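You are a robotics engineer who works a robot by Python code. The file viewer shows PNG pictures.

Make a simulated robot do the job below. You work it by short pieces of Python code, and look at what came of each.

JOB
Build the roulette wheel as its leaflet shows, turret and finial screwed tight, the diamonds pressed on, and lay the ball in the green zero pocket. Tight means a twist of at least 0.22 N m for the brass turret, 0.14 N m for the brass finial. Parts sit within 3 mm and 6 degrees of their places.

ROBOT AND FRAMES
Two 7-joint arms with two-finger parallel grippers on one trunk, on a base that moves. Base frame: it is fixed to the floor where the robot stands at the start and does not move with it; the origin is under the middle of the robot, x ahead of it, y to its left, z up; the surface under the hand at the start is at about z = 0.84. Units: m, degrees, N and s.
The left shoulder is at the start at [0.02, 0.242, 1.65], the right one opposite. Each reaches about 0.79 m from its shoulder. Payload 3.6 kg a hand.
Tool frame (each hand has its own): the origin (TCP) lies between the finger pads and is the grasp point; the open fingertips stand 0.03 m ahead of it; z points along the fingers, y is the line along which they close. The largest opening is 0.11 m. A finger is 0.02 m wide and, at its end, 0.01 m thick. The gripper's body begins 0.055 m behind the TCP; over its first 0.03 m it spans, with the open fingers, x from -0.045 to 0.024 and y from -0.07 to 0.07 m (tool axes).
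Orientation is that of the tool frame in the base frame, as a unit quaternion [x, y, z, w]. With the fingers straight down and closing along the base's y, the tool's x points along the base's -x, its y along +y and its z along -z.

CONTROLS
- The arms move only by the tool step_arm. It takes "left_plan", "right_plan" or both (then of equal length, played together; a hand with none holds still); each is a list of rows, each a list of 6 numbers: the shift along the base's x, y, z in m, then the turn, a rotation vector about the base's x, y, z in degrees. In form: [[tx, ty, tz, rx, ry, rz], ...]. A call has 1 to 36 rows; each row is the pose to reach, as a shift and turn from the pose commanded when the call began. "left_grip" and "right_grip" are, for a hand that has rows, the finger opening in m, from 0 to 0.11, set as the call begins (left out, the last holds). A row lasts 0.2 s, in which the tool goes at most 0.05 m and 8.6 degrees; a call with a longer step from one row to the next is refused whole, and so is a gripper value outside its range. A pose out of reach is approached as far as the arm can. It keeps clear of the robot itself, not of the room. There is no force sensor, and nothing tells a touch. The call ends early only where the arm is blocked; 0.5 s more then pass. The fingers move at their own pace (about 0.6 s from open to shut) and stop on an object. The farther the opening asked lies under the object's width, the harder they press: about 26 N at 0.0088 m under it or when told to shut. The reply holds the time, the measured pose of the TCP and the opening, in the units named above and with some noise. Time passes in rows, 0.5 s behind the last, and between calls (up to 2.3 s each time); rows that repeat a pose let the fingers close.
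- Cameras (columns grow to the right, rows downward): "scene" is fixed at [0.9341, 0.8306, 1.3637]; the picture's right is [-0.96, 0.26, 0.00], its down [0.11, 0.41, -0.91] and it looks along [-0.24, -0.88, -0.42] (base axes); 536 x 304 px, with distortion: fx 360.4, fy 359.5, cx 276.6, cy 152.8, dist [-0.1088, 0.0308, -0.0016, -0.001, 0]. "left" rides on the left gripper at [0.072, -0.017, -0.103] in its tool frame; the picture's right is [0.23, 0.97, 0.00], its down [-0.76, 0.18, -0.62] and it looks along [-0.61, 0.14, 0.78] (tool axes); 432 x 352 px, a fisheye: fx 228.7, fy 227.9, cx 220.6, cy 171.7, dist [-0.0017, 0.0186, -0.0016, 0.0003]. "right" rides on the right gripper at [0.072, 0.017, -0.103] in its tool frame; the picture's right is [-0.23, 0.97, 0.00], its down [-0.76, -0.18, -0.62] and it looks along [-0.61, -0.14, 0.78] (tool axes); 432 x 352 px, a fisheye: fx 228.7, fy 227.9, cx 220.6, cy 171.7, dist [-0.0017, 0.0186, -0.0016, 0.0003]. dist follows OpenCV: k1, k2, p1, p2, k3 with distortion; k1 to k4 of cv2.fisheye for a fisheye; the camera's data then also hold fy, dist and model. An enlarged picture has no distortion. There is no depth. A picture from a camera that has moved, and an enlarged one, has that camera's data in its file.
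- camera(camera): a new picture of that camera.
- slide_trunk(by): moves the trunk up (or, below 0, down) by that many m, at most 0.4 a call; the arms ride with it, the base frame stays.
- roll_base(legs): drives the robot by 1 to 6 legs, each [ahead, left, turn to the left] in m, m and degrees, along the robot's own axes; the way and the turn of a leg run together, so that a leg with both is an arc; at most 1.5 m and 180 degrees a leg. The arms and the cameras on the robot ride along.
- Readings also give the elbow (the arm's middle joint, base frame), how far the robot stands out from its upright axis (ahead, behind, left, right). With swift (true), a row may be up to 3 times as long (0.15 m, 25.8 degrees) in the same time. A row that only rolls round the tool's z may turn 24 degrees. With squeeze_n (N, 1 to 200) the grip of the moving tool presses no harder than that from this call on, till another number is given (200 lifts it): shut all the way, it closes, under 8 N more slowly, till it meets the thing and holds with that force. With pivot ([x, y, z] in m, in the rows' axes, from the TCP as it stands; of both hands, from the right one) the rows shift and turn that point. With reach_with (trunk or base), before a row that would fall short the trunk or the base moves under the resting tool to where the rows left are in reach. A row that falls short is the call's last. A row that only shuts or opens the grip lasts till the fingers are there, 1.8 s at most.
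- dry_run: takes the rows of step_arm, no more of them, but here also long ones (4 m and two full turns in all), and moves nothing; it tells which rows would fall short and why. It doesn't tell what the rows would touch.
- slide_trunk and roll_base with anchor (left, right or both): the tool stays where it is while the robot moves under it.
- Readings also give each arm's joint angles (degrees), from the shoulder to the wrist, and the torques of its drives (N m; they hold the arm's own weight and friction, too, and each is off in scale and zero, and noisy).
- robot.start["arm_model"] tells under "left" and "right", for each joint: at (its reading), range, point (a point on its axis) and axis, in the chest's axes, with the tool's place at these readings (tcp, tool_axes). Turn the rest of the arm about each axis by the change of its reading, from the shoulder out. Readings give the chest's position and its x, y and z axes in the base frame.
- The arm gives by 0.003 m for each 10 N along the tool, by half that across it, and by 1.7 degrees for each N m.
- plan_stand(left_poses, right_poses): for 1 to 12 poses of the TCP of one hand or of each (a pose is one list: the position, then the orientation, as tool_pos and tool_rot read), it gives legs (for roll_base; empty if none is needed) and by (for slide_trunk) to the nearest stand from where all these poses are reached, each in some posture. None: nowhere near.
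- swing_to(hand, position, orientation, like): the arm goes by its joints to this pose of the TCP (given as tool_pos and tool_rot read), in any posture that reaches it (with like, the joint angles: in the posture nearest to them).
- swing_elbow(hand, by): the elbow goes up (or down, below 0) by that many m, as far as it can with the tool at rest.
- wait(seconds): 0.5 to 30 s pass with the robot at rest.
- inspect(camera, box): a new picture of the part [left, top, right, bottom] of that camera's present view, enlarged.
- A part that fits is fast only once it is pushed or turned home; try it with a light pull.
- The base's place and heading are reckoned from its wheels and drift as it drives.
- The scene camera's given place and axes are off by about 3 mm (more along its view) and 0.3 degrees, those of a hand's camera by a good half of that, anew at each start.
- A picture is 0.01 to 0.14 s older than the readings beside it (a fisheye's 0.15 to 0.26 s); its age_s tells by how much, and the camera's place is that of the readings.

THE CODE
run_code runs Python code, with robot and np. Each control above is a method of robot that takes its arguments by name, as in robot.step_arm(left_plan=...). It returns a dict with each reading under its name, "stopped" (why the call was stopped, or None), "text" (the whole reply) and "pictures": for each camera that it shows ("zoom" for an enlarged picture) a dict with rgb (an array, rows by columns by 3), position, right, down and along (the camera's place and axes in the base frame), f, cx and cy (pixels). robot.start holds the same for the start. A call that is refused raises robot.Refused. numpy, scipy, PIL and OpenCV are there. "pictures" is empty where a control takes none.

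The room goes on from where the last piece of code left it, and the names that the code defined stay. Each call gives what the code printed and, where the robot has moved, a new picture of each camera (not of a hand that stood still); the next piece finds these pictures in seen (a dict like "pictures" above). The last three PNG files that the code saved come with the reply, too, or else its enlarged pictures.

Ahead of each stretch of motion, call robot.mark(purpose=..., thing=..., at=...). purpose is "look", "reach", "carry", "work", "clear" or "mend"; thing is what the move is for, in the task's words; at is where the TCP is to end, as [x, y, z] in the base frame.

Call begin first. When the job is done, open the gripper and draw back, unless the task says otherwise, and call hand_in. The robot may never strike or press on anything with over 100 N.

Request:
begin()

```text
The code runs in /workdir/runs/start0.
t: 0.0
left_tool_pos: [0.3472, 0.0315, 1.147]
left_tool_rot: [0.0, 1.0, -0.001, 0.0]
left_gripper_width: 0.1101
left_joint angles: [12.1, -5.4, -34.3, 79.5, 39.6, -113.2, 71.9]
left_joint torques: [8.27, -5.63, 0.55, 6.08, 0.01, 0.0, -0.01]
left_elbow: [0.1115, 0.198, 1.3492]
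right_tool_pos: [0.3494, -0.3229, 1.1928]
right_tool_rot: [0.0, 1.0, -0.001, 0.0]
right_gripper_width: 0.1102
right_joint angles: [2.8, 23.5, -7.3, 99.6, 66.3, -122.4, 52.9]
right_joint torques: [8.22, 4.36, 3.07, 5.33, -0.1, -0.07, 0.08]
right_elbow: [0.0643, -0.3636, 1.3636]
trunk travel left (down, up): [-0.763, 0.0]
robot x, y, heading: [-0.0023, 0.0, -0.0]
stands out: [0.408, 0.27, 0.3, 0.429]
chest position: [0.0003, -0.0005, 1.6485]
chest axes: [[1.0, 0.0, 0.0008], [0.0, 1.0, 0.0001], [-0.0008, -0.0001, 1.0]]
at 0 s; pictures: scene, right, left
```

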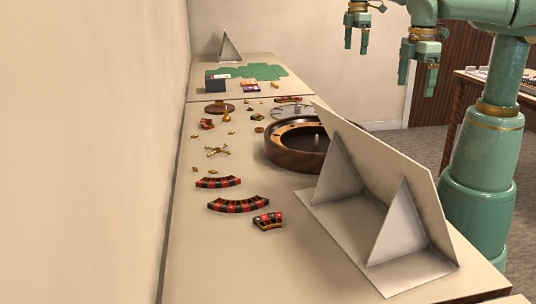

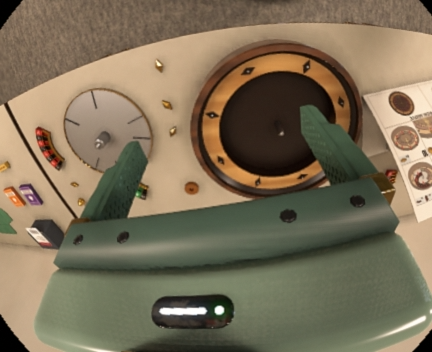

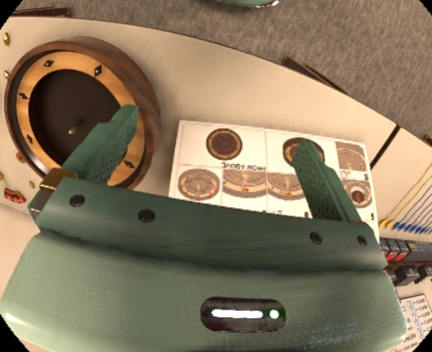

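```python
import numpy as np, cv2, json
from PIL import Image
S=robot.start
print(S.keys())
for k,p in S['pictures'].items():
    print(k,{a:(b if a!='rgb' else b.shape) for a,b in p.items()})
print(S['arm_model'])
r=robot.inspect(camera='left',box=[165,110,385,230])
print(r['text']); 
p=r['pictures']['zoom']; print({a:(b if a!='rgb' else b.shape) for a,b in p.items()})
Image.fromarray(p['rgb']).rotate(180).save('a.png')
```

```text
dict_keys(['stopped', 'text', 't', 'left_tool_pos', 'left_tool_rot', 'left_gripper_width', 'left_joint angles', 'left_joint torques', 'left_elbow', 'right_tool_pos', 'right_tool_rot', 'right_gripper_width', 'right_joint angles', 'right_joint torques', 'right_elbow', 'trunk travel left (down, up)', 'robot x, y, heading', 'stands out', 'chest position', 'chest axes', 'pictures', 'arm_model'])
scene {'position': array([0.9341, 0.8306, 1.3637]), 'right': array([-0.9645,  0.2643,  0.    ]), 'down': array([ 0.111 ,  0.4051, -0.9075]), 'along': array([-0.2398, -0.8753, -0.42  ]), 'f': 360.4, 'cx': 276.6, 'cy': 152.8, 'fy': 359.5, 'dist': array([-0.1088,  0.0308, -0.0016, -0.001 ,  0.    ]), 'model': 'radial', 'age_s': 0.089, 'rgb': (304, 536, 3)}
right {'position': array([ 0.2775, -0.3051,  1.2949]), 'right': array([2.281e-01, 9.736e-01, 5.000e-04]), 'down': array([ 0.7627, -0.179 ,  0.6215]), 'along': array([ 0.6052, -0.1413, -0.7834]), 'f': 228.7, 'cx': 220.6, 'cy': 171.7, 'fy': 227.9, 'dist': array([-0.0017,  0.0186, -0.0016,  0.0003]), 'model': 'fisheye', 'age_s': 0.189, 'rgb': (352, 432, 3)}
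left {'position': array([0.2734, 0.0151, 1.2498]), 'right': array([-0.2261,  0.9741,  0.0015]), 'down': array([0.7619, 0.1759, 0.6233]), 'along': array([ 0.607 ,  0.142 , -0.7819]), 'f': 228.7, 'cx': 220.6, 'cy': 171.7, 'fy': 227.9, 'dist': array([-0.0017,  0.0186, -0.0016,  0.0003]), 'model': 'fisheye', 'age_s': 0.24, 'rgb': (352, 432, 3)}
{'left': {'at': [12.11, -5.42, -34.32, 79.53, 39.63, -113.23, 71.93], 'range': [[-66.0, 170.0], [-23.0, 147.0], [-147.0, 147.0], [2.0, 144.0], [-164.0, 164.0], [-164.0, 164.0], [-172.0, 172.0]], 'point': [[0.0196, 0.1739, 0.0002], [0.0196, 0.2419, 0.0002], [0.0391, 0.2331, -0.0909], [0.108, 0.196, -0.2969], [0.1854, 0.1439, -0.3218], [0.3462, 0.0324, -0.313], [0.3462, 0.0324, -0.368]], 'axis': [[0.0, -1.0, 0.0001], [0.9777, 0.0, 0.21], [-0.209, 0.0946, 0.9733], [-0.5676, -0.8222, -0.042], [-0.821, 0.5691, -0.0449], [-0.8228, -0.2686, 0.5008], [0.0008, 0.0, 1.0]], 'slides': [False, False, False, False, False, False, False], 'tcp': [0.3461, 0.0324, -0.503], 'tool_axes': [[-1.0, 0.0, 0.0008], [0.0, 1.0, 0.0], [-0.0008, 0.0, -1.0]]}, 'right': {'at': [2.81, 23.55, -7.29, 99.57, 66.31, -122.42, 52.88], 'range': [[-66.0, 170.0], [-23.0, 147.0], [-147.0, 147.0], [2.0, 144.0], [-164.0, 164.0], [-164.0, 164.0], [-172.0, 172.0]], 'point': [[0.0196, -0.1735, 0.0003], [0.0196, -0.2415, 0.0003], [0.0238, -0.2789, -0.0854], [0.0626, -0.3628, -0.2854], [0.1583, -0.357, -0.2979], [0.3486, -0.3215, -0.2684], [0.3486, -0.3215, -0.3234]], 'axis': [[0.0, -1.0, 0.0001], [-0.9988, 0.0, -0.0493], [0.0452, -0.3996, -0.9156], [0.1072, -0.9093, 0.4022], [0.9719, 0.1812, 0.1506], [0.6897, -0.5229, -0.5009], [-0.0012, -0.0003, -1.0]], 'slides': [False, False, False, False, False, False, False], 'tcp': [0.3484, -0.3216, -0.4584], 'tool_axes': [[-1.0, 0.0002, 0.0012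], [0.0002, 1.0, -0.0003], [-0.0012, -0.0003, -1.0]]}}
1.64 times; it has an f, cx and cy of its own
{'position': array([0.2734, 0.0151, 1.2498]), 'right': array([-0.2261,  0.9741,  0.0015]), 'down': array([0.7619, 0.1759, 0.6233]), 'along': array([ 0.607 ,  0.142 , -0.7819]), 'f': 375.0, 'cx': 95.2, 'cy': 219.5, 'age_s': 0.24, 'rgb': (432, 432, 3)}
at 0 s; pictures: a.png
```

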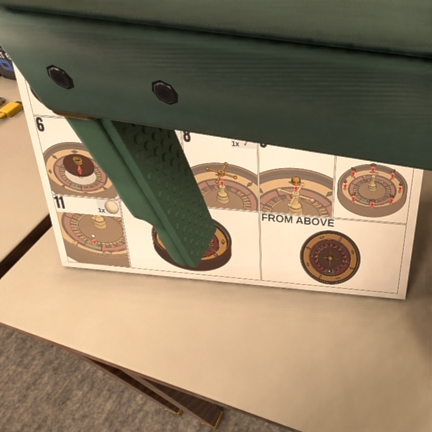

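```python
def zoom(cam,box,name=None,rot=False,scale=1):
    r=robot.inspect(camera=cam,box=[int(b) for b in box]); p=r['pictures']['zoom']
    if name:
        im=Image.fromarray(p['rgb'])
        if rot: im=im.rotate(180)
        if scale!=1: im=im.resize((int(im.width*scale),int(im.height*scale)),Image.LANCZOS)
        im.save(name)
    return p
z1=zoom('scene',[180,85,330,175],'a.png',scale=2)
z2=zoom('scene',[180,140,320,240],'b.png',scale=2)
z3=zoom('right',[20,40,220,220],'c.png',scale=2)
print(z1['rgb'].shape,z1['f'])
```

```text
(306, 536, 3) 1212.1
at 0 s; pictures: a.png, b.png, c.png
```

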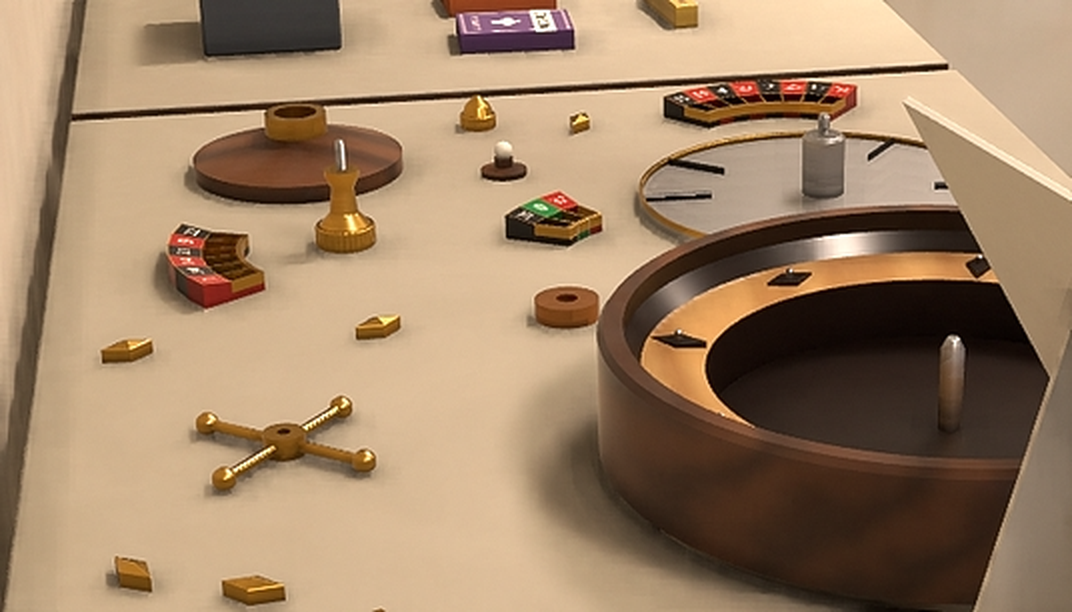

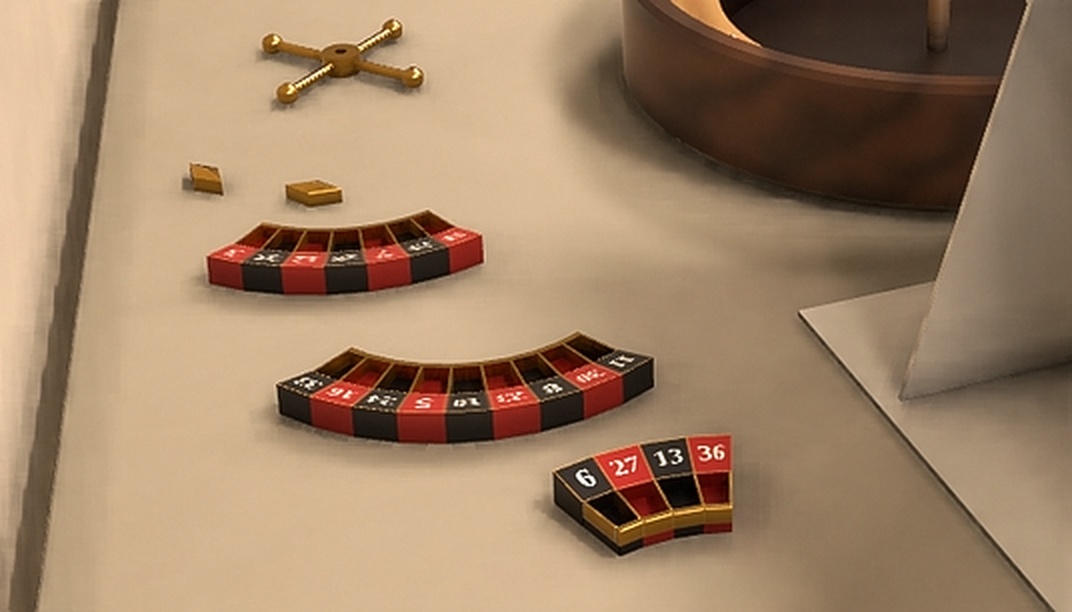

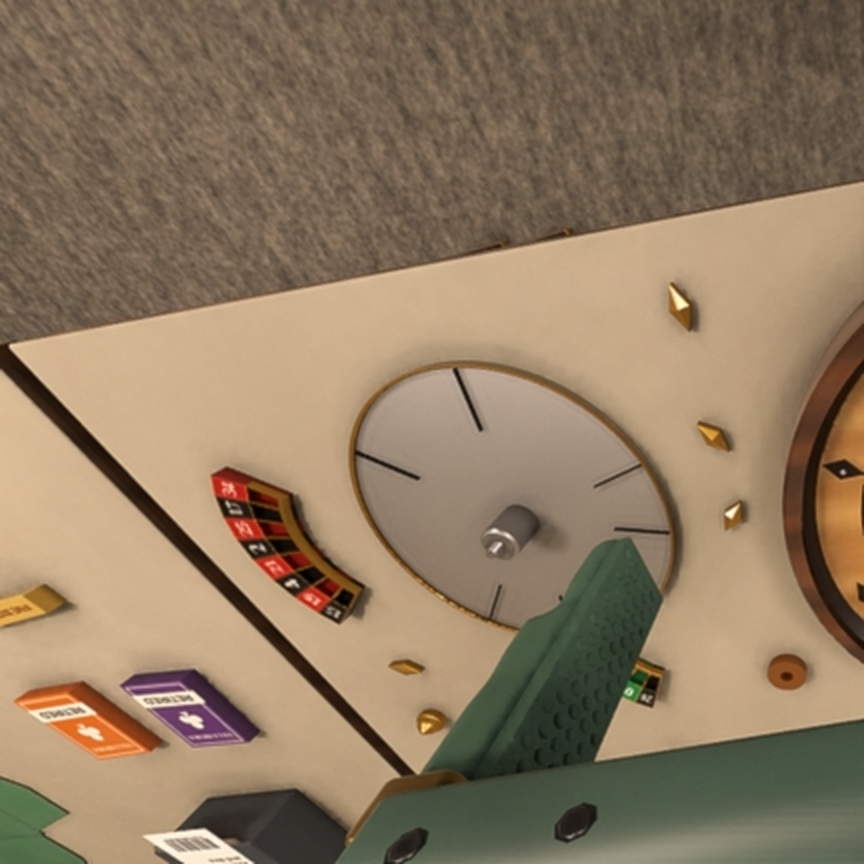

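```python
from scipy.spatial.transform import Rotation as Rot
def ray(p,u,v):
    fy=p.get('fy',p['f'])
    if 'dist' in p and p.get('model') is not None:
        K=np.array([[p['f'],0,p['cx']],[0,fy,p['cy']],[0,0,1]])
        pt=np.array([[[u,v]]],float)
        if p['model']=='fisheye': x,y=cv2.fisheye.undistortPoints(pt,K,np.array(p['dist'],float))[0,0]
        else: x,y=cv2.undistortPoints(pt,K,np.array(p['dist'],float))[0,0]
    else: x,y=(u-p['cx'])/p['f'],(v-p['cy'])/fy
    d=x*p['right']+y*p['down']+p['along']
    return np.array(p['position']),d/np.linalg.norm(d)
def onz(p,u,v,z):
    o,d=ray(p,u,v); return o+d*(z-o[2])/d[2]
def proj(p,X):
    X=np.atleast_2d(np.array(X,float))-p['position']
    c=np.stack([X@p['right'],X@p['down'],X@p['along']],1)
    fy=p.get('fy',p['f'])
    if 'dist' in p and p.get('model') is not None:
        K=np.array([[p['f'],0,p['cx']],[0,fy,p['cy']],[0,0,1]])
        if p['model']=='fisheye': return cv2.fisheye.projectPoints(c[None],np.zeros(3),np.zeros(3),K,np.array(p['dist'],float))[0][0]
        return cv2.projectPoints(c,np.zeros(3),np.zeros(3),K,np.array(p['dist'],float))[0][:,0]
    return np.stack([c[:,0]/c[:,2]*p['f']+p['cx'],c[:,1]/c[:,2]*fy+p['cy']],1)
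def tri(*obs):
    A=np.zeros((3,3));b=np.zeros(3);rs=[]
    for p,u,v in obs:
        o,d=ray(p,u,v);M=np.eye(3)-np.outer(d,d);A+=M;b+=M@o;rs.append((o,M))
    X=np.linalg.solve(A,b)
    return X,[round(float(np.linalg.norm(M@(X-o))),4) for o,M in rs]
np.set_printoptions(precision=4,suppress=True,linewidth=150)
P0=S['pictures']
print('washer hole',tri((z1,567/2,297/2),(z3,786/2,676/2)))
print('rotor pin tip',tri((z1,824/2,114/2),(z3,493/2,553/2)))
print('finial tip',tri((z1,478/2,96/2),(z3,424/2,730/2)))
print('spindle tip',tri((z1,953/2,336/2),(P0['right'],281,133),(P0['left'],71,132)))
for n,(u,v) in dict(l1=(179,121),l2=(365,143)).items(): print(n,onz(P0['left'],u,v,0.84))
for u,v in [(294,192),(441,298),(459,268)]: print(onz(P0['scene'],u,v,0.84))
print(tri((P0['scene'],310,101),(P0['right'],430,222)))
for n,(u,v) in dict(cone=(297,165),turret=(345,240),ball=(503,170),seg3=(555,225),seg6=(215,275),d1=(127,353),d2=(378,329),cross=(283,448),d3=(133,578),d4=(254,592),d5=(580,125),seg8=(760,112)).items(): print(n,onz(z1,u/2,v/2,0.843))
for n,(u,v) in dict(seg7=(345,260),seg9=(467,405),seg4=(650,500)).items(): print(n,onz(z2,u/2,v/2,0.846))
for n,(u,v) in dict(d6=(680,305),d7=(714,436),d8=(734,514)).items(): print(n,onz(z3,u/2,v/2,0.846))
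```

```text
washer hole (array([ 0.6516, -0.469 ,  0.8584]), [0.0043, 0.0043])
rotor pin tip (array([ 0.4446, -0.6195,  0.9085]), [0.0036, 0.0036])
finial tip (array([ 0.6303, -0.8405,  0.8719]), [0.002, 0.002])
spindle tip (array([ 0.5068, -0.2323,  0.9069]), [0.005, 0.0056, 0.004])
l1 [ 0.4839 -0.0206  0.84  ]
l2 [0.4283 0.4056 0.84  ]
[0.6574 0.0052 0.84  ]
[0.5087 0.4533 0.84  ]
[0.4191 0.396  0.84  ]
(array([0.6319, 0.0303, 1.1109]), [0.0022, 0.0022])
cone [ 0.7661 -0.7986  0.843 ]
turret [ 0.7559 -0.6354  0.843 ]
ball [ 0.6302 -0.7498  0.843 ]
seg3 [ 0.6206 -0.6283  0.843 ]
seg6 [ 0.8418 -0.593   0.843 ]
d1 [ 0.9019 -0.4787  0.843 ]
d2 [ 0.7592 -0.4776  0.843 ]
cross [ 0.8322 -0.3252  0.843 ]
d3 [ 0.9166 -0.1979  0.843 ]
d4 [ 0.8641 -0.1691  0.843 ]
d5 [ 0.5549 -0.8387  0.843 ]
seg8 [ 0.4185 -0.8354  0.843 ]
seg7 [ 0.8575 -0.092   0.846 ]
seg9 [0.8224 0.0474 0.846 ]
seg4 [0.7635 0.1343 0.846 ]
d6 [ 0.335  -0.4429  0.846 ]
d7 [ 0.4228 -0.4544  0.846 ]
d8 [ 0.4873 -0.4629  0.846 ]
at 0 s; pictures: none, as the robot has not moved
```

```python
state=dict(S)
def upd(r):
    global state
    for k,v in r.items():
        if k not in('pictures','text'): state[k]=v
    return r
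def pose(h): return np.array(state[h+'_tool_pos'],float),Rot.from_quat(state[h+'_tool_rot'])
R0=Rot.from_quat([0,1,0,0])
def ori(yaw=0,pitch=0,roll=0):
    # yaw about base z; pitch>0: fingers lean toward the hand's 'ahead' (tool -x); roll about 'ahead'
    return Rot.from_euler('z',yaw,degrees=True)*Rot.from_euler('y',-pitch,degrees=True)*Rot.from_euler('x',roll,degrees=True)*R0
CAMP={'left':np.array([0.072,-0.017,-0.103]),'right':np.array([0.072,0.017,-0.103])}
CAMA={}
for h in('left','right'):
    p,R=pose(h);c=P0[h]
    CAMP[h]=R.inv().apply(c['position']-p);CAMA[h]=R.inv().apply(np.array([c['right'],c['down'],c['along']]))
    print(h,CAMP[h],CAMA[h])
def simcam(h,p,R):
    c=dict(P0[h]);c['position']=np.array(p)+R.apply(CAMP[h]);c['right'],c['down'],c['along']=R.apply(CAMA[h]);return c
corn=np.array([[0.484,-0.02,0.845],[0.428,0.406,0.845],[0.632,0.0,1.11],[0.576,0.43,1.11]])
for pos,o in [([0.336,0.137,1.23],ori(0,32)),([0.33,0.13,1.22],ori(-5,36)),([0.31,0.13,1.22],ori(-5,38)),([0.31,0.10,1.22],ori(0,36))]:
    print(proj(simcam('left',pos,o),corn).round(0).tolist())
q=[0,1,0,0]
for nm,L,Rr in [('bowl',None,[[0.5,-0.23,0.9]]),('bowl+rotor',None,[[0.5,-0.23,0.9],[0.44,-0.62,0.87],[0.65,-0.47,0.86]]),('far',None,[[0.5,-0.23,0.9],[0.9,-0.48,0.86]]),('all r',None,[[0.5,-0.23,0.9],[0.9,-0.48,0.86],[0.77,-0.8,0.87],[0.42,-0.835,0.86],[0.335,-0.44,0.86]]),('left',[[0.5,-0.23,0.9],[0.92,-0.2,0.86],[0.76,0.134,0.86]],None)]:
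    kw={}
    if L: kw['left_poses']=[l+q for l in L]
    if Rr: kw['right_poses']=[l+q for l in Rr]
    try: print(nm,robot.plan_stand(**kw)['text'])
    except Exception as e: print(nm,e)
for u,v in [(510,288),(330,108),(273,54)]: print(onz(P0['scene'],u,v,0.845))
for u,v in [(100,52),(200,33),(300,22),(400,30)]: print(onz(P0['right'],u,v,0.845))
for u,v in [(160,300),(187,102)]: print(onz(P0['scene'],u,v,0.845))
```

```text
left [ 0.0738 -0.0166 -0.1028] [[ 0.2261  0.9741 -0.0034]
 [-0.7619  0.1747 -0.6237]
 [-0.607   0.1436  0.7816]]
right [ 0.0719  0.0176 -0.1021] [[-0.2281  0.9736 -0.0024]
 [-0.7627 -0.1802 -0.6211]
 [-0.6052 -0.1397  0.7837]]
[[154.0, 5.0], [354.0, 39.0], [130.0, 148.0], [341.0, 176.0]]
[[164.0, 3.0], [371.0, 30.0], [148.0, 147.0], [359.0, 172.0]]
[[165.0, 4.0], [369.0, 31.0], [151.0, 145.0], [355.0, 170.0]]
[[171.0, 7.0], [366.0, 47.0], [150.0, 149.0], [348.0, 178.0]]
bowl legs: []
by: -0.4
bowl+rotor legs: [[0.15, 0.0, 0.0]]
by: -0.5
far legs: [[0.15, -0.45, 0.0], [0.0, 0.0, 60.0]]
by: -0.5
all r legs: None
by: None
left legs: [[0.225, -0.075, 0.0], [0.0, 0.0, -60.0]]
by: -0.4
[0.365  0.4794 0.845 ]
[ 0.2619 -0.6698  0.845 ]
[ 0.1328 -2.2101  0.845 ]
[ 0.2642 -0.5545  0.845 ]
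[ 0.2959 -0.3483  0.845 ]
[ 0.308  -0.1586  0.845 ]
[0.3299 0.0835 0.845 ]
[1.017  0.3191 0.845 ]
[ 0.9092 -0.9512  0.845 ]
at 0 s; pictures: scene
```

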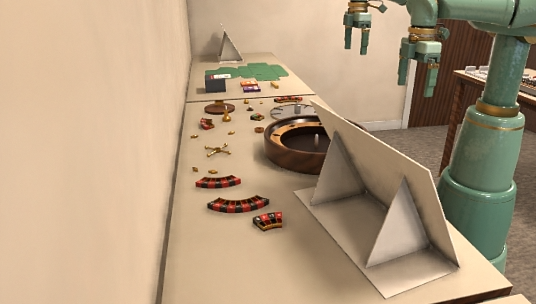

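```python
from scipy.spatial.transform import Slerp
def path_rows(p0,Rq0,wps,v=0.04,w=7.0,ease=True,n=None):
    # wps: list of (pos,Rot); piecewise path, corners rounded; returns rows relative to (p0,Rq0)
    P=[np.array(p0,float)]+[np.array(a,float) for a,b in wps];Q=[Rq0]+[b for a,b in wps]
    L=[max(np.linalg.norm(P[i+1]-P[i])/v,np.degrees((Q[i+1]*Q[i].inv()).magnitude())/w,1e-6) for i in range(len(P)-1)]
    T=np.r_[0,np.cumsum(L)];tot=T[-1]
    N=n or max(1,int(np.ceil(tot+(1.0 if ease and tot>0.6 else 0)-1e-6)))
    u=np.arange(1,N+1)/N
    if ease and N>=3:
        a=min(0.5,1.0/N);vm=1/(1-a)
        s=np.where(u<a,vm*u*u/(2*a),np.where(u>1-a,1-vm*(1-u)**2/(2*a),vm*(u-a/2)))
    else: s=u
    s=np.clip(s*tot,0,tot);sl=Slerp(T,Rot.concatenate(Q));P=np.array(P)
    rows=[]
    for t in s:
        p=np.array([np.interp(t,T,P[:,k]) for k in range(3)])
        rows.append([*(p-P[0]),*np.degrees((sl(t)*Rq0.inv()).as_rotvec())])
    return [[float(x) for x in r] for r in rows]
def show(r,hs=('left','right')):
    s='t=%.1f stopped=%s'%(state['t'],r.get('stopped'))
    for h in hs:
        p,R=pose(h);e=(R*R0.inv()).as_euler('ZYX',degrees=True)
        s+='\n %s p=%s yaw=%.1f pitch=%.1f roll=%.1f w=%.4f j=%s'%(h,p,e[0],-e[1],e[2],state[h+'_gripper_width'],state[h+'_joint angles'])
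    print(s)
for y,yaw,pt in [(0.17,0,36),(0.18,3,36),(0.16,8,36)]:
    print(proj(simcam('left',[0.31,y,1.22],ori(yaw,pt)),corn).round(0).tolist())
p,R=pose('left')
rows=path_rows(p,R,[([0.31,0.17,1.22],ori(5,35))])
print(robot.dry_run(left_plan=rows)['text'])
robot.mark(purpose='look',thing='leaflet',at=[0.31,0.17,1.22])
r=upd(robot.step_arm(left_plan=rows));show(r)
print(r['pictures'].keys())
```

```text
[[139.0, 3.0], [342.0, 34.0], [118.0, 143.0], [324.0, 173.0]]
[[131.0, -1.0], [333.0, 35.0], [106.0, 140.0], [311.0, 172.0]]
[[133.0, -7.0], [331.0, 42.0], [101.0, 136.0], [304.0, 174.0]]
every row is in reach
t=1.8 stopped=None
 left p=[0.3107 0.1714 1.2189] yaw=5.1 pitch=35.1 roll=-0.2 w=0.1101 j=[-10.5, 25.6, -37.3, 123.1, 13.1, -90.0, 77.5]
 right p=[ 0.3494 -0.3229  1.1926] yaw=0.0 pitch=-0.0 roll=-0.1 w=0.1102 j=[2.9, 23.6, -7.3, 99.4, 66.3, -122.4, 52.8]
dict_keys([])
at 2 s; pictures: scene, left
```

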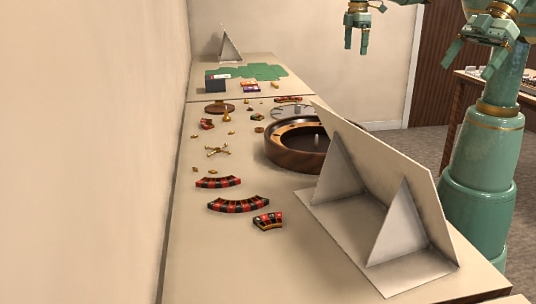

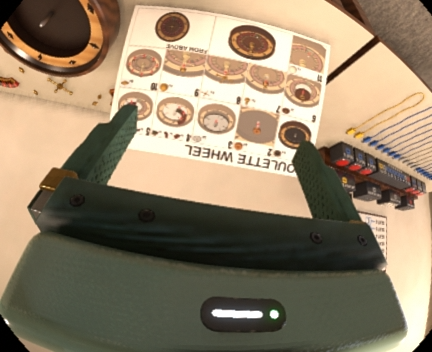

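```python
def tiles(cam,box,size=72,step=60):
    out=[];W,H=(536,304) if cam=='scene' else (432,352)
    sx=size if cam!='scene' else 89; sy=size if cam!='scene' else 51
    stx=sx-12;sty=sy-10
    x=box[0]
    while True:
        y=box[1]
        while True:
            x0=int(max(0,min(x,W-sx)));y0=int(max(0,min(y,H-sy)))
            out.append(zoom(cam,[x0,y0,x0+sx,y0+sy]))
            if y+sy>=box[3]:break
            y+=sty
        if x+sx>=box[2]:break
        x+=stx
    return out
def render(tl,X):
    H,W=X.shape[:2];out=np.zeros((H,W,3),np.float32);best=np.full((H,W),-1e9)
    for p in tl:
        D=X-p['position'];z=D@p['along'];z=np.where(z>1e-4,z,1e-4)
        u=(D@p['right'])/z*p['f']+p['cx'];v=(D@p['down'])/z*p.get('fy',p['f'])+p['cy']
        h,w=p['rgb'].shape[:2]
        m=np.minimum(np.minimum(u,w-1-u),np.minimum(v,h-1-v))
        sel=(m>best)&(m>=0)
        if not sel.any(): continue
        im=cv2.remap(p['rgb'],u.astype(np.float32),v.astype(np.float32),cv2.INTER_CUBIC)
        out[sel]=im[sel];best[sel]=m[sel]
    return out.clip(0,255).astype(np.uint8)
def planeimg(tl,o,ex,ey,W,H,res):
    gx,gy=np.meshgrid(np.arange(W)*res,np.arange(H)*res)
    return render(tl,np.array(o)+gx[...,None]*np.array(ex)+gy[...,None]*np.array(ey))
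PL=seen['left']
TL=tiles('left',[105,0,335,180])
print(len(TL))
a=onz(PL,329,43,0.845);b=onz(PL,136,5,0.845);print(a,b)
top=np.array([0.6319,0.0303,1.1109])
ex=(b-a)/np.linalg.norm(b-a);up=top-b;up-=ex*(up@ex);hh=np.linalg.norm(up);up/=hh;print(hh,np.linalg.norm(b-a))
LO=a+up*(hh+0.01)-ex*0.01
leaf=planeimg(TL,LO,ex,-up,2250,1650,0.0002)
Image.fromarray(leaf).resize((1500,1100),Image.LANCZOS).save('a.png')
```

```text
12
[0.4398 0.4024 0.845 ] [ 0.5004 -0.0157  0.845 ]
0.2989947737990721 0.42247308192481187
at 2 s; pictures: a.png
```

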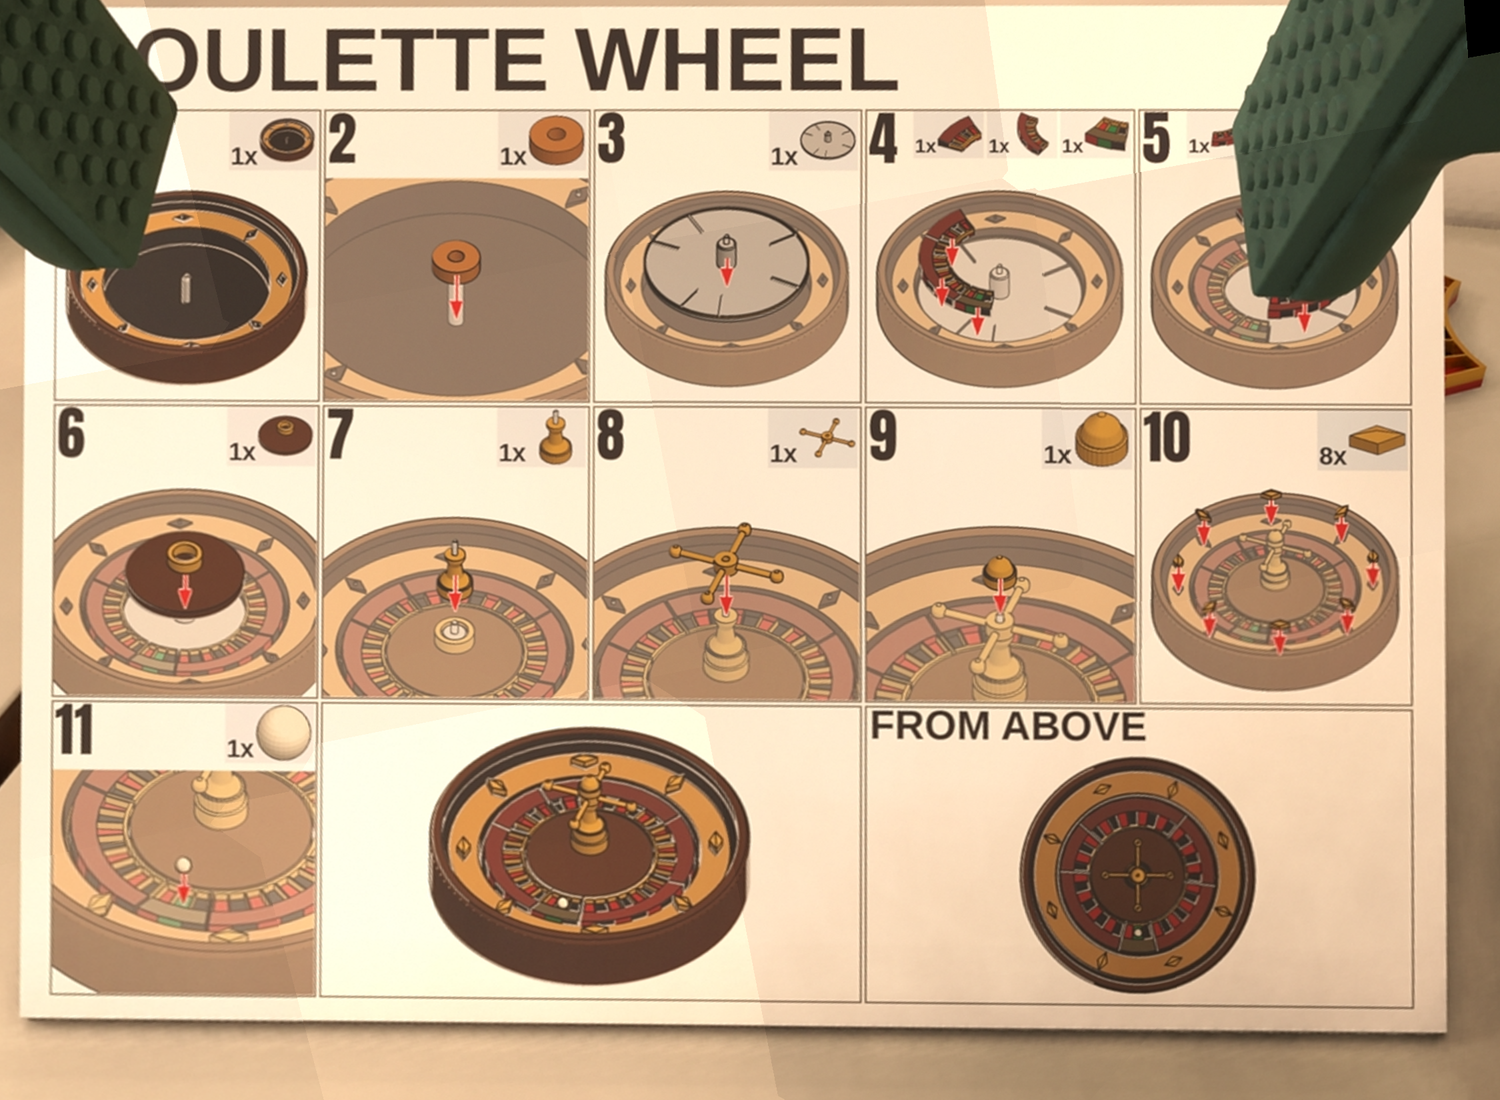

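```python
def lcrop(x0,y0,x1,y1,name,W=1200):
    res=(x1-x0)*0.0003/W
    Image.fromarray(planeimg(TL,LO+ex*x0*0.0003-up*y0*0.0003,ex,-up,W,int(W*(y1-y0)/(x1-x0)),res)).save(name)
lcrop(590,105,1415,405,'a.png',1700)
lcrop(1000,740,1280,1005,'b.png',1000)
lcrop(50,405,1140,705,'c.png',1900)
```

```text
at 2 s; pictures: a.png, b.png, c.png
```

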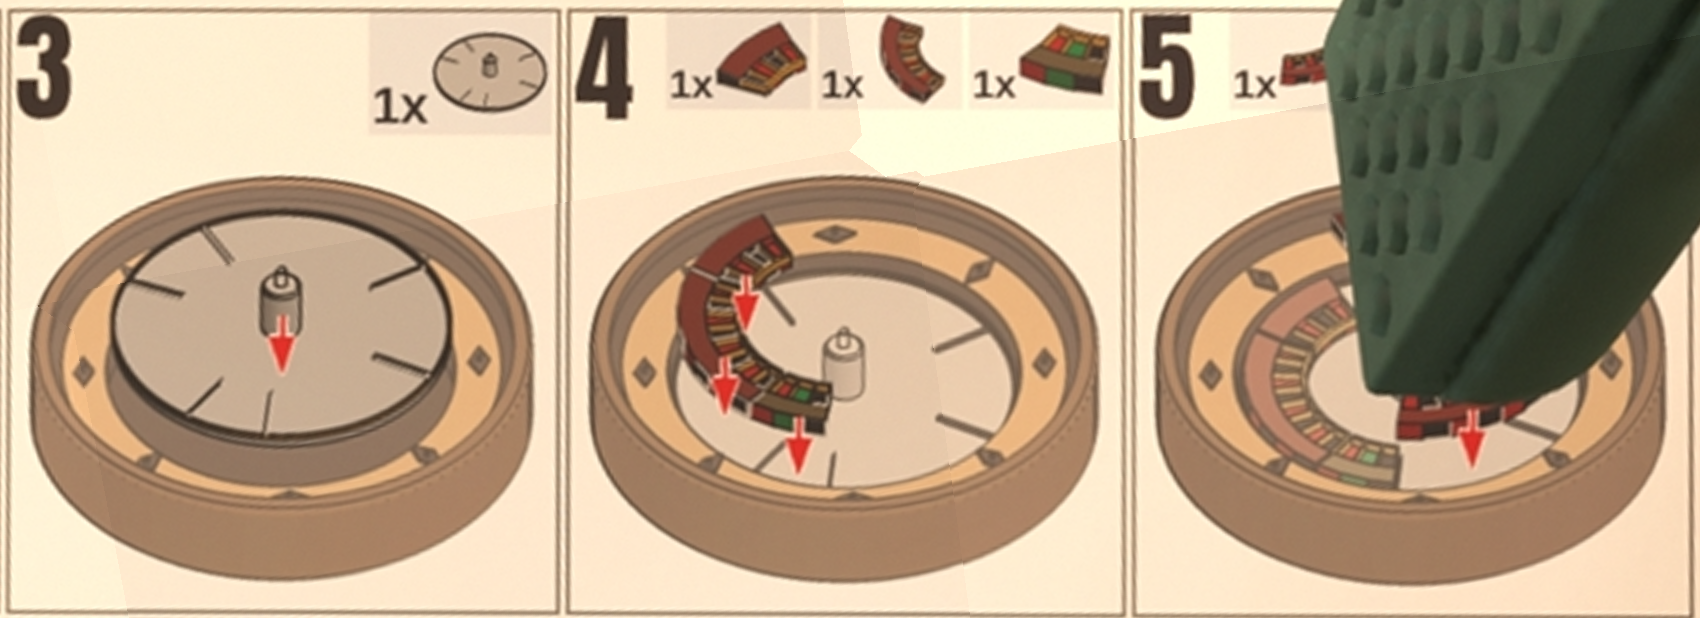

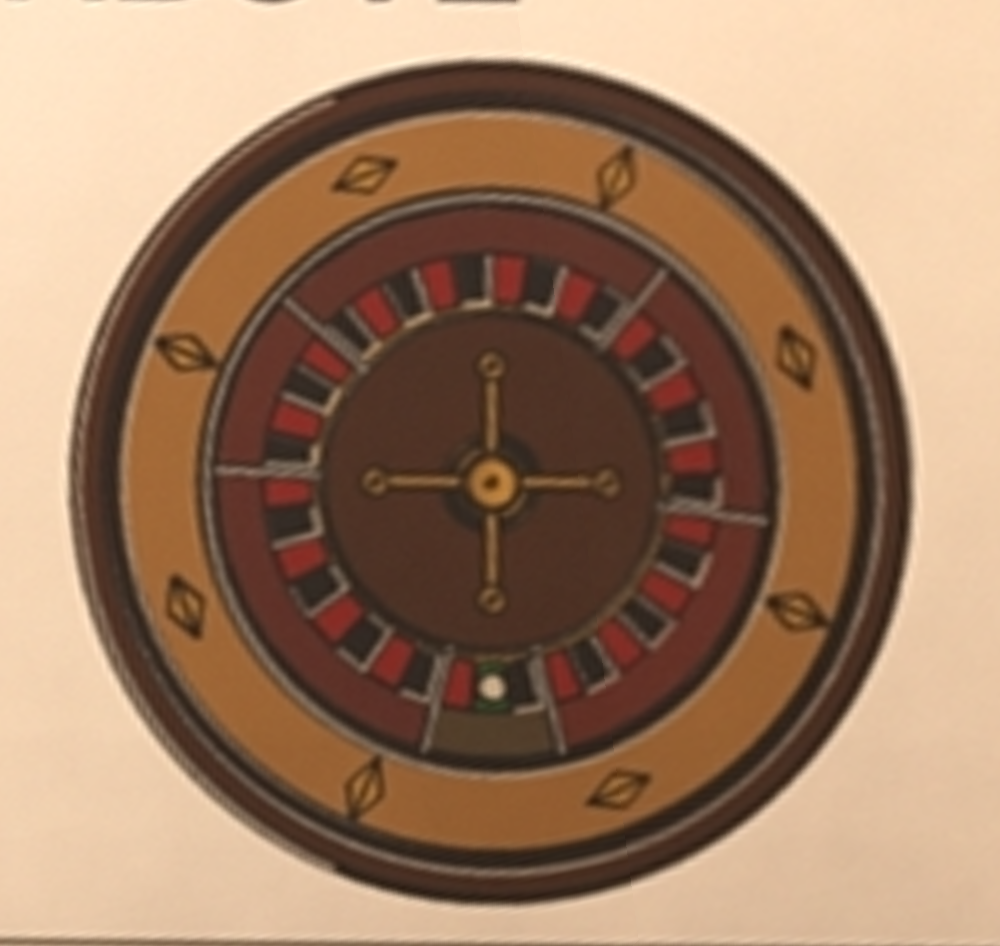

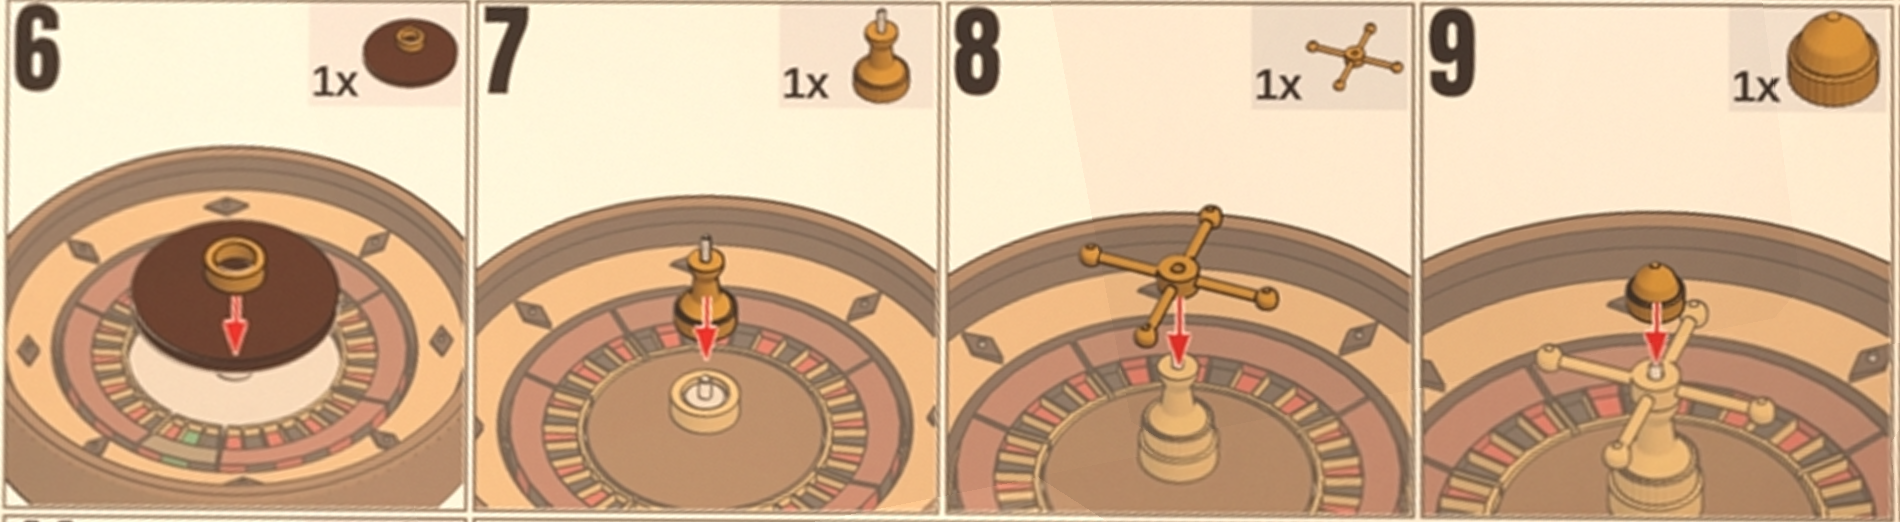

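```python
TR0=tiles('right',[25,30,420,215])
TS=tiles('scene',[180,85,340,240])
TL1=tiles('left',[0,0,130,125])
print(len(TR0),len(TS))
def virt(tl,target,f,W,H,up=None):
    # virtual pinhole view from the tiles' camera toward target
    o=tl[0]['position'];a=np.array(target,float)-o;a/=np.linalg.norm(a)
    upv=np.array([0,0,1.]) if up is None else np.array(up,float)
    rt=np.cross(a,upv);rt/=np.linalg.norm(rt);dn=np.cross(a,rt)
    gx,gy=np.meshgrid((np.arange(W)-W/2)/f,(np.arange(H)-H/2)/f)
    X=o+a+gx[...,None]*rt+gy[...,None]*dn
    return dict(position=o,right=rt,down=dn,along=a,f=f,cx=W/2,cy=H/2,rgb=render(tl,X))
def save(p,name): Image.fromarray(p['rgb'] if isinstance(p,dict) else p).save(name)
vR=virt(TR0,[0.5,-0.235,0.87],1700,1400,1300);save(vR,'a.png')
vS=virt(TS,[0.53,-0.35,0.87],3600,1500,1000);save(vS,'b.png')
vL=virt(TL1,[0.58,-0.22,0.87],1700,1400,1200);save(vL,'c.png')
```

```text
21 8
at 2 s; pictures: a.png, b.png, c.png
```

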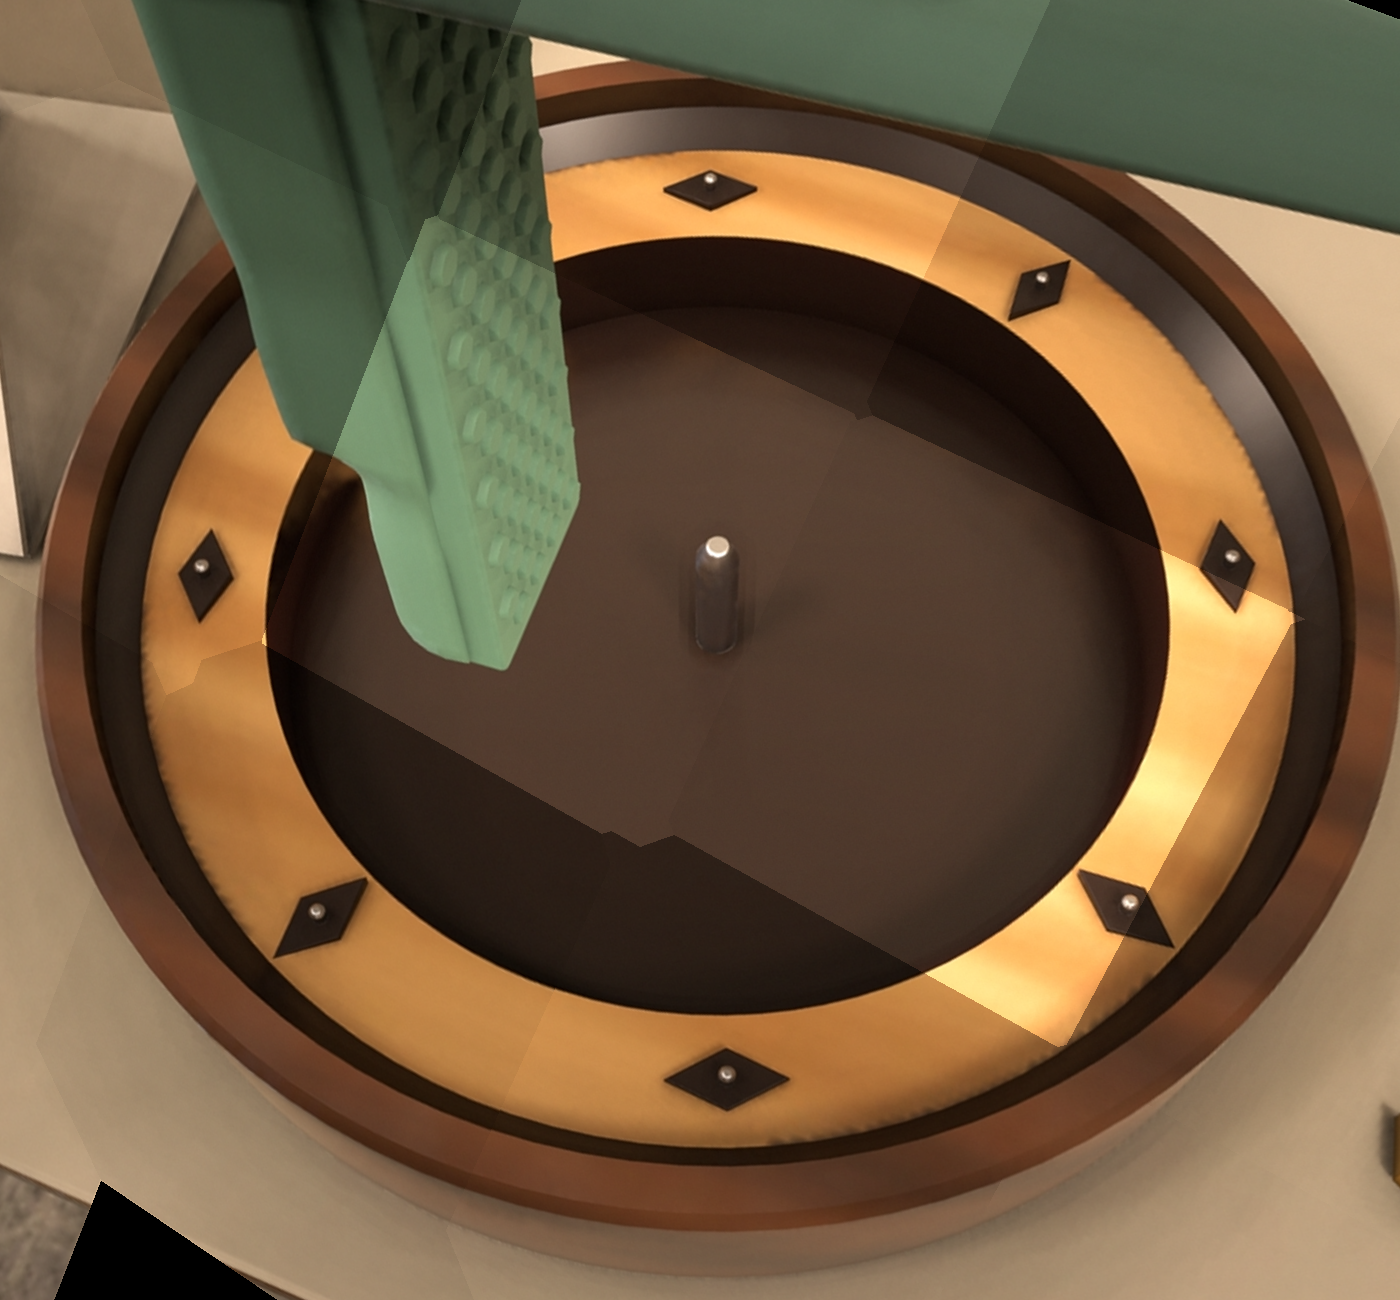

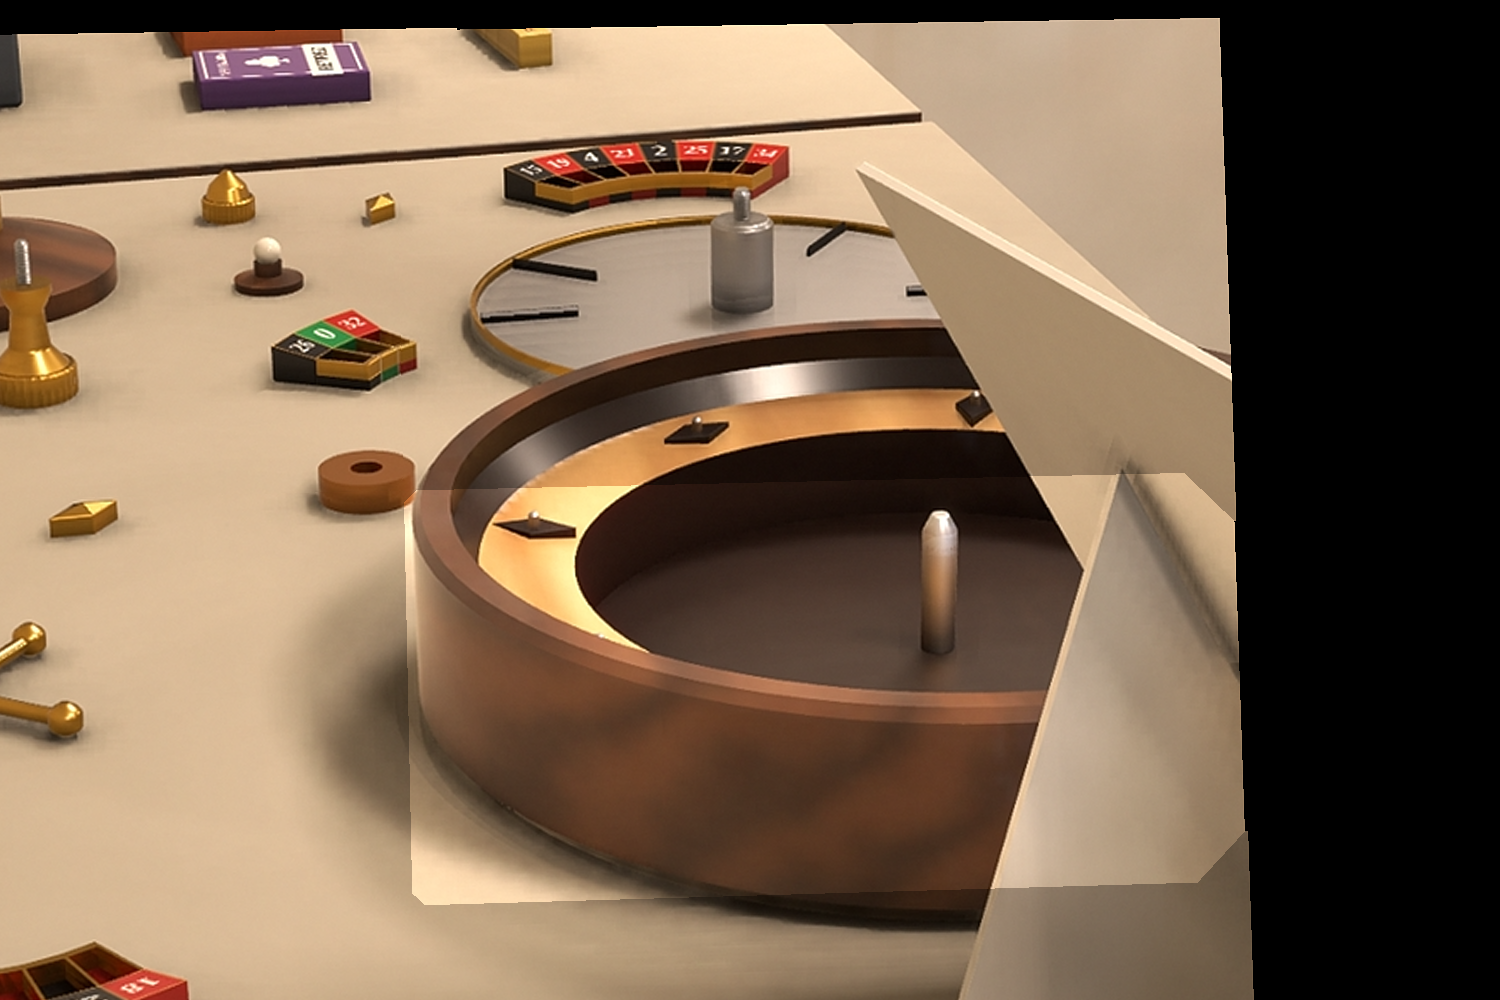

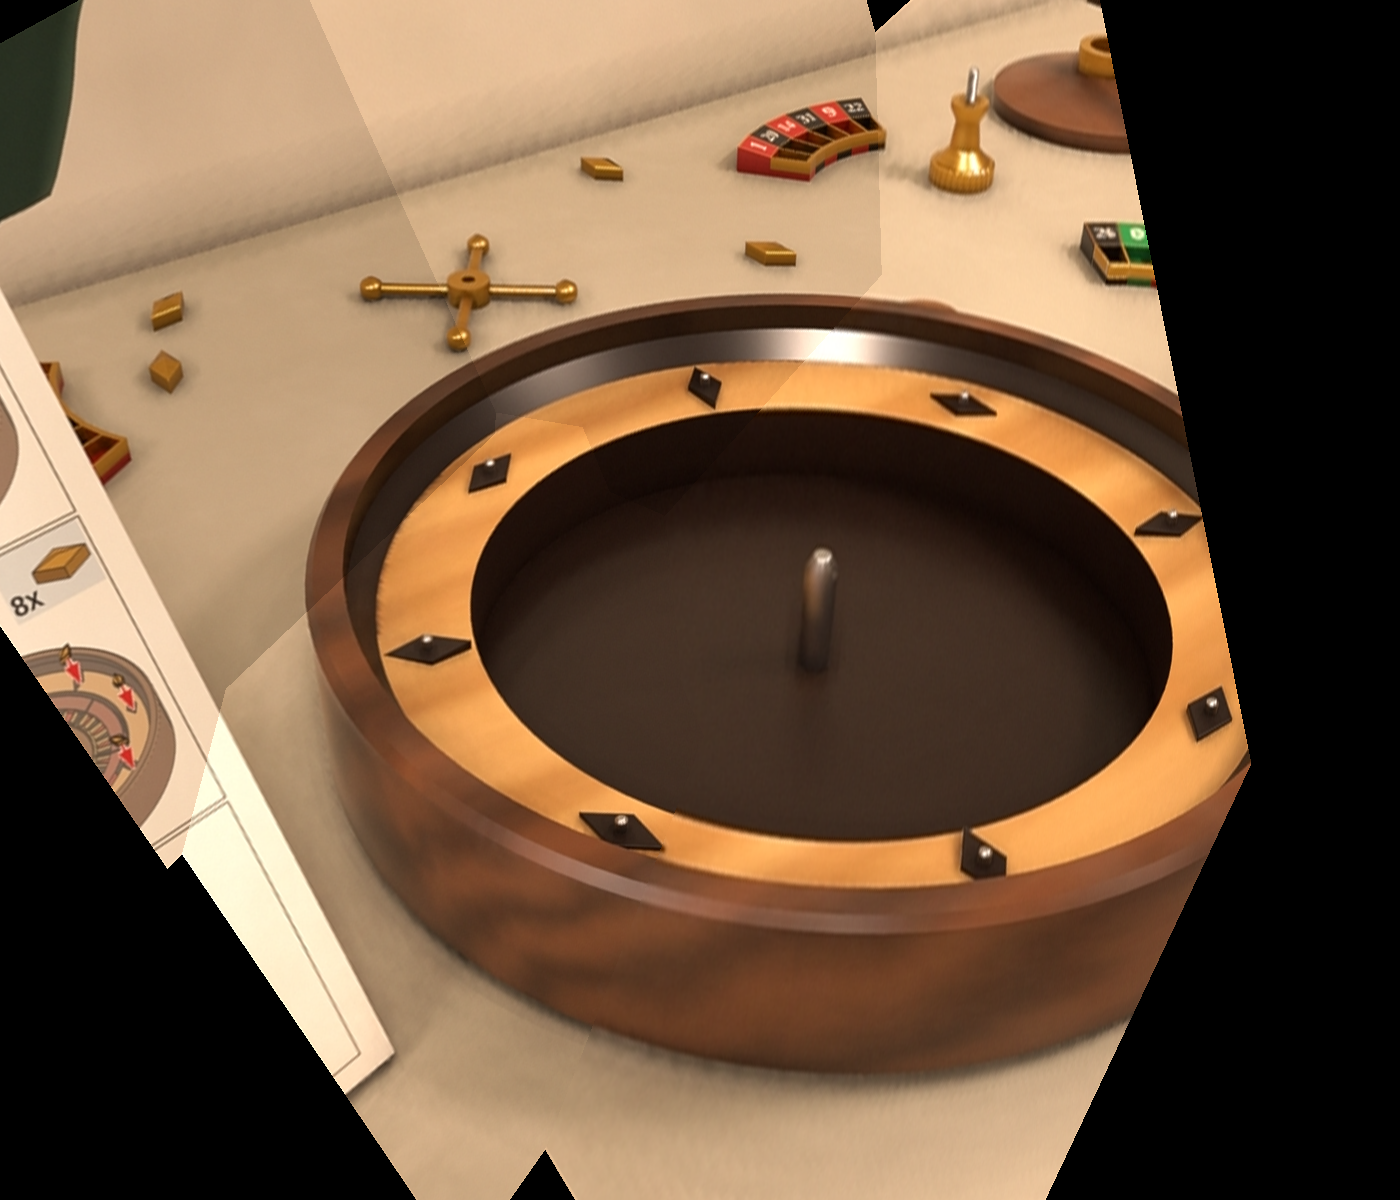

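```python
for h,c in (('left',TL1[0]),('left',TL1[-1]),('left',TL[0]),('right',TR0[0]),('right',TR0[-1])):
    p,R=pose(h);print(h,c['position'],R.inv().apply(c['position']-p),R.inv().apply(c['along']),R.inv().apply(c['right']))
r=robot.camera(camera='left');print(r.keys(),r['text'])
print(state['left_tool_rot'],state['left_tool_pos'])
vR2=virt(TR0,[0.45,-0.63,0.85],1700,1400,1200);save(vR2,'a.png')
vS2=virt(TS,[0.78,-0.45,0.85],3600,1300,1300);save(vS2,'b.png')
vS3=virt(TS,[0.82,0.0,0.85],3000,1300,1100);save(vS3,'c.png')
```

```text
left [0.1927 0.1441 1.2629] [ 0.0729 -0.017  -0.1049] [-0.6087  0.1387  0.7812] [0.2266 0.974  0.0035]
left [0.1927 0.1441 1.2629] [ 0.0729 -0.017  -0.1049] [-0.6087  0.1387  0.7812] [0.2266 0.974  0.0035]
left [0.1927 0.1441 1.2629] [ 0.0729 -0.017  -0.1049] [-0.6087  0.1387  0.7812] [0.2266 0.974  0.0035]
right [ 0.2775 -0.3051  1.2947] [ 0.0719  0.0176 -0.1021] [-0.6051 -0.1396  0.7838] [-0.2282  0.9736 -0.0026]
right [ 0.2775 -0.3051  1.2947] [ 0.0719  0.0176 -0.1021] [-0.6051 -0.1396  0.7838] [-0.2282  0.9736 -0.0026]
dict_keys(['stopped', 'text', 'taken', 'pictures']) taken
[-0.042, 0.953, 0.012, 0.301] [0.3107, 0.1714, 1.2189]
at 2 s; pictures: a.png, b.png, c.png
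```

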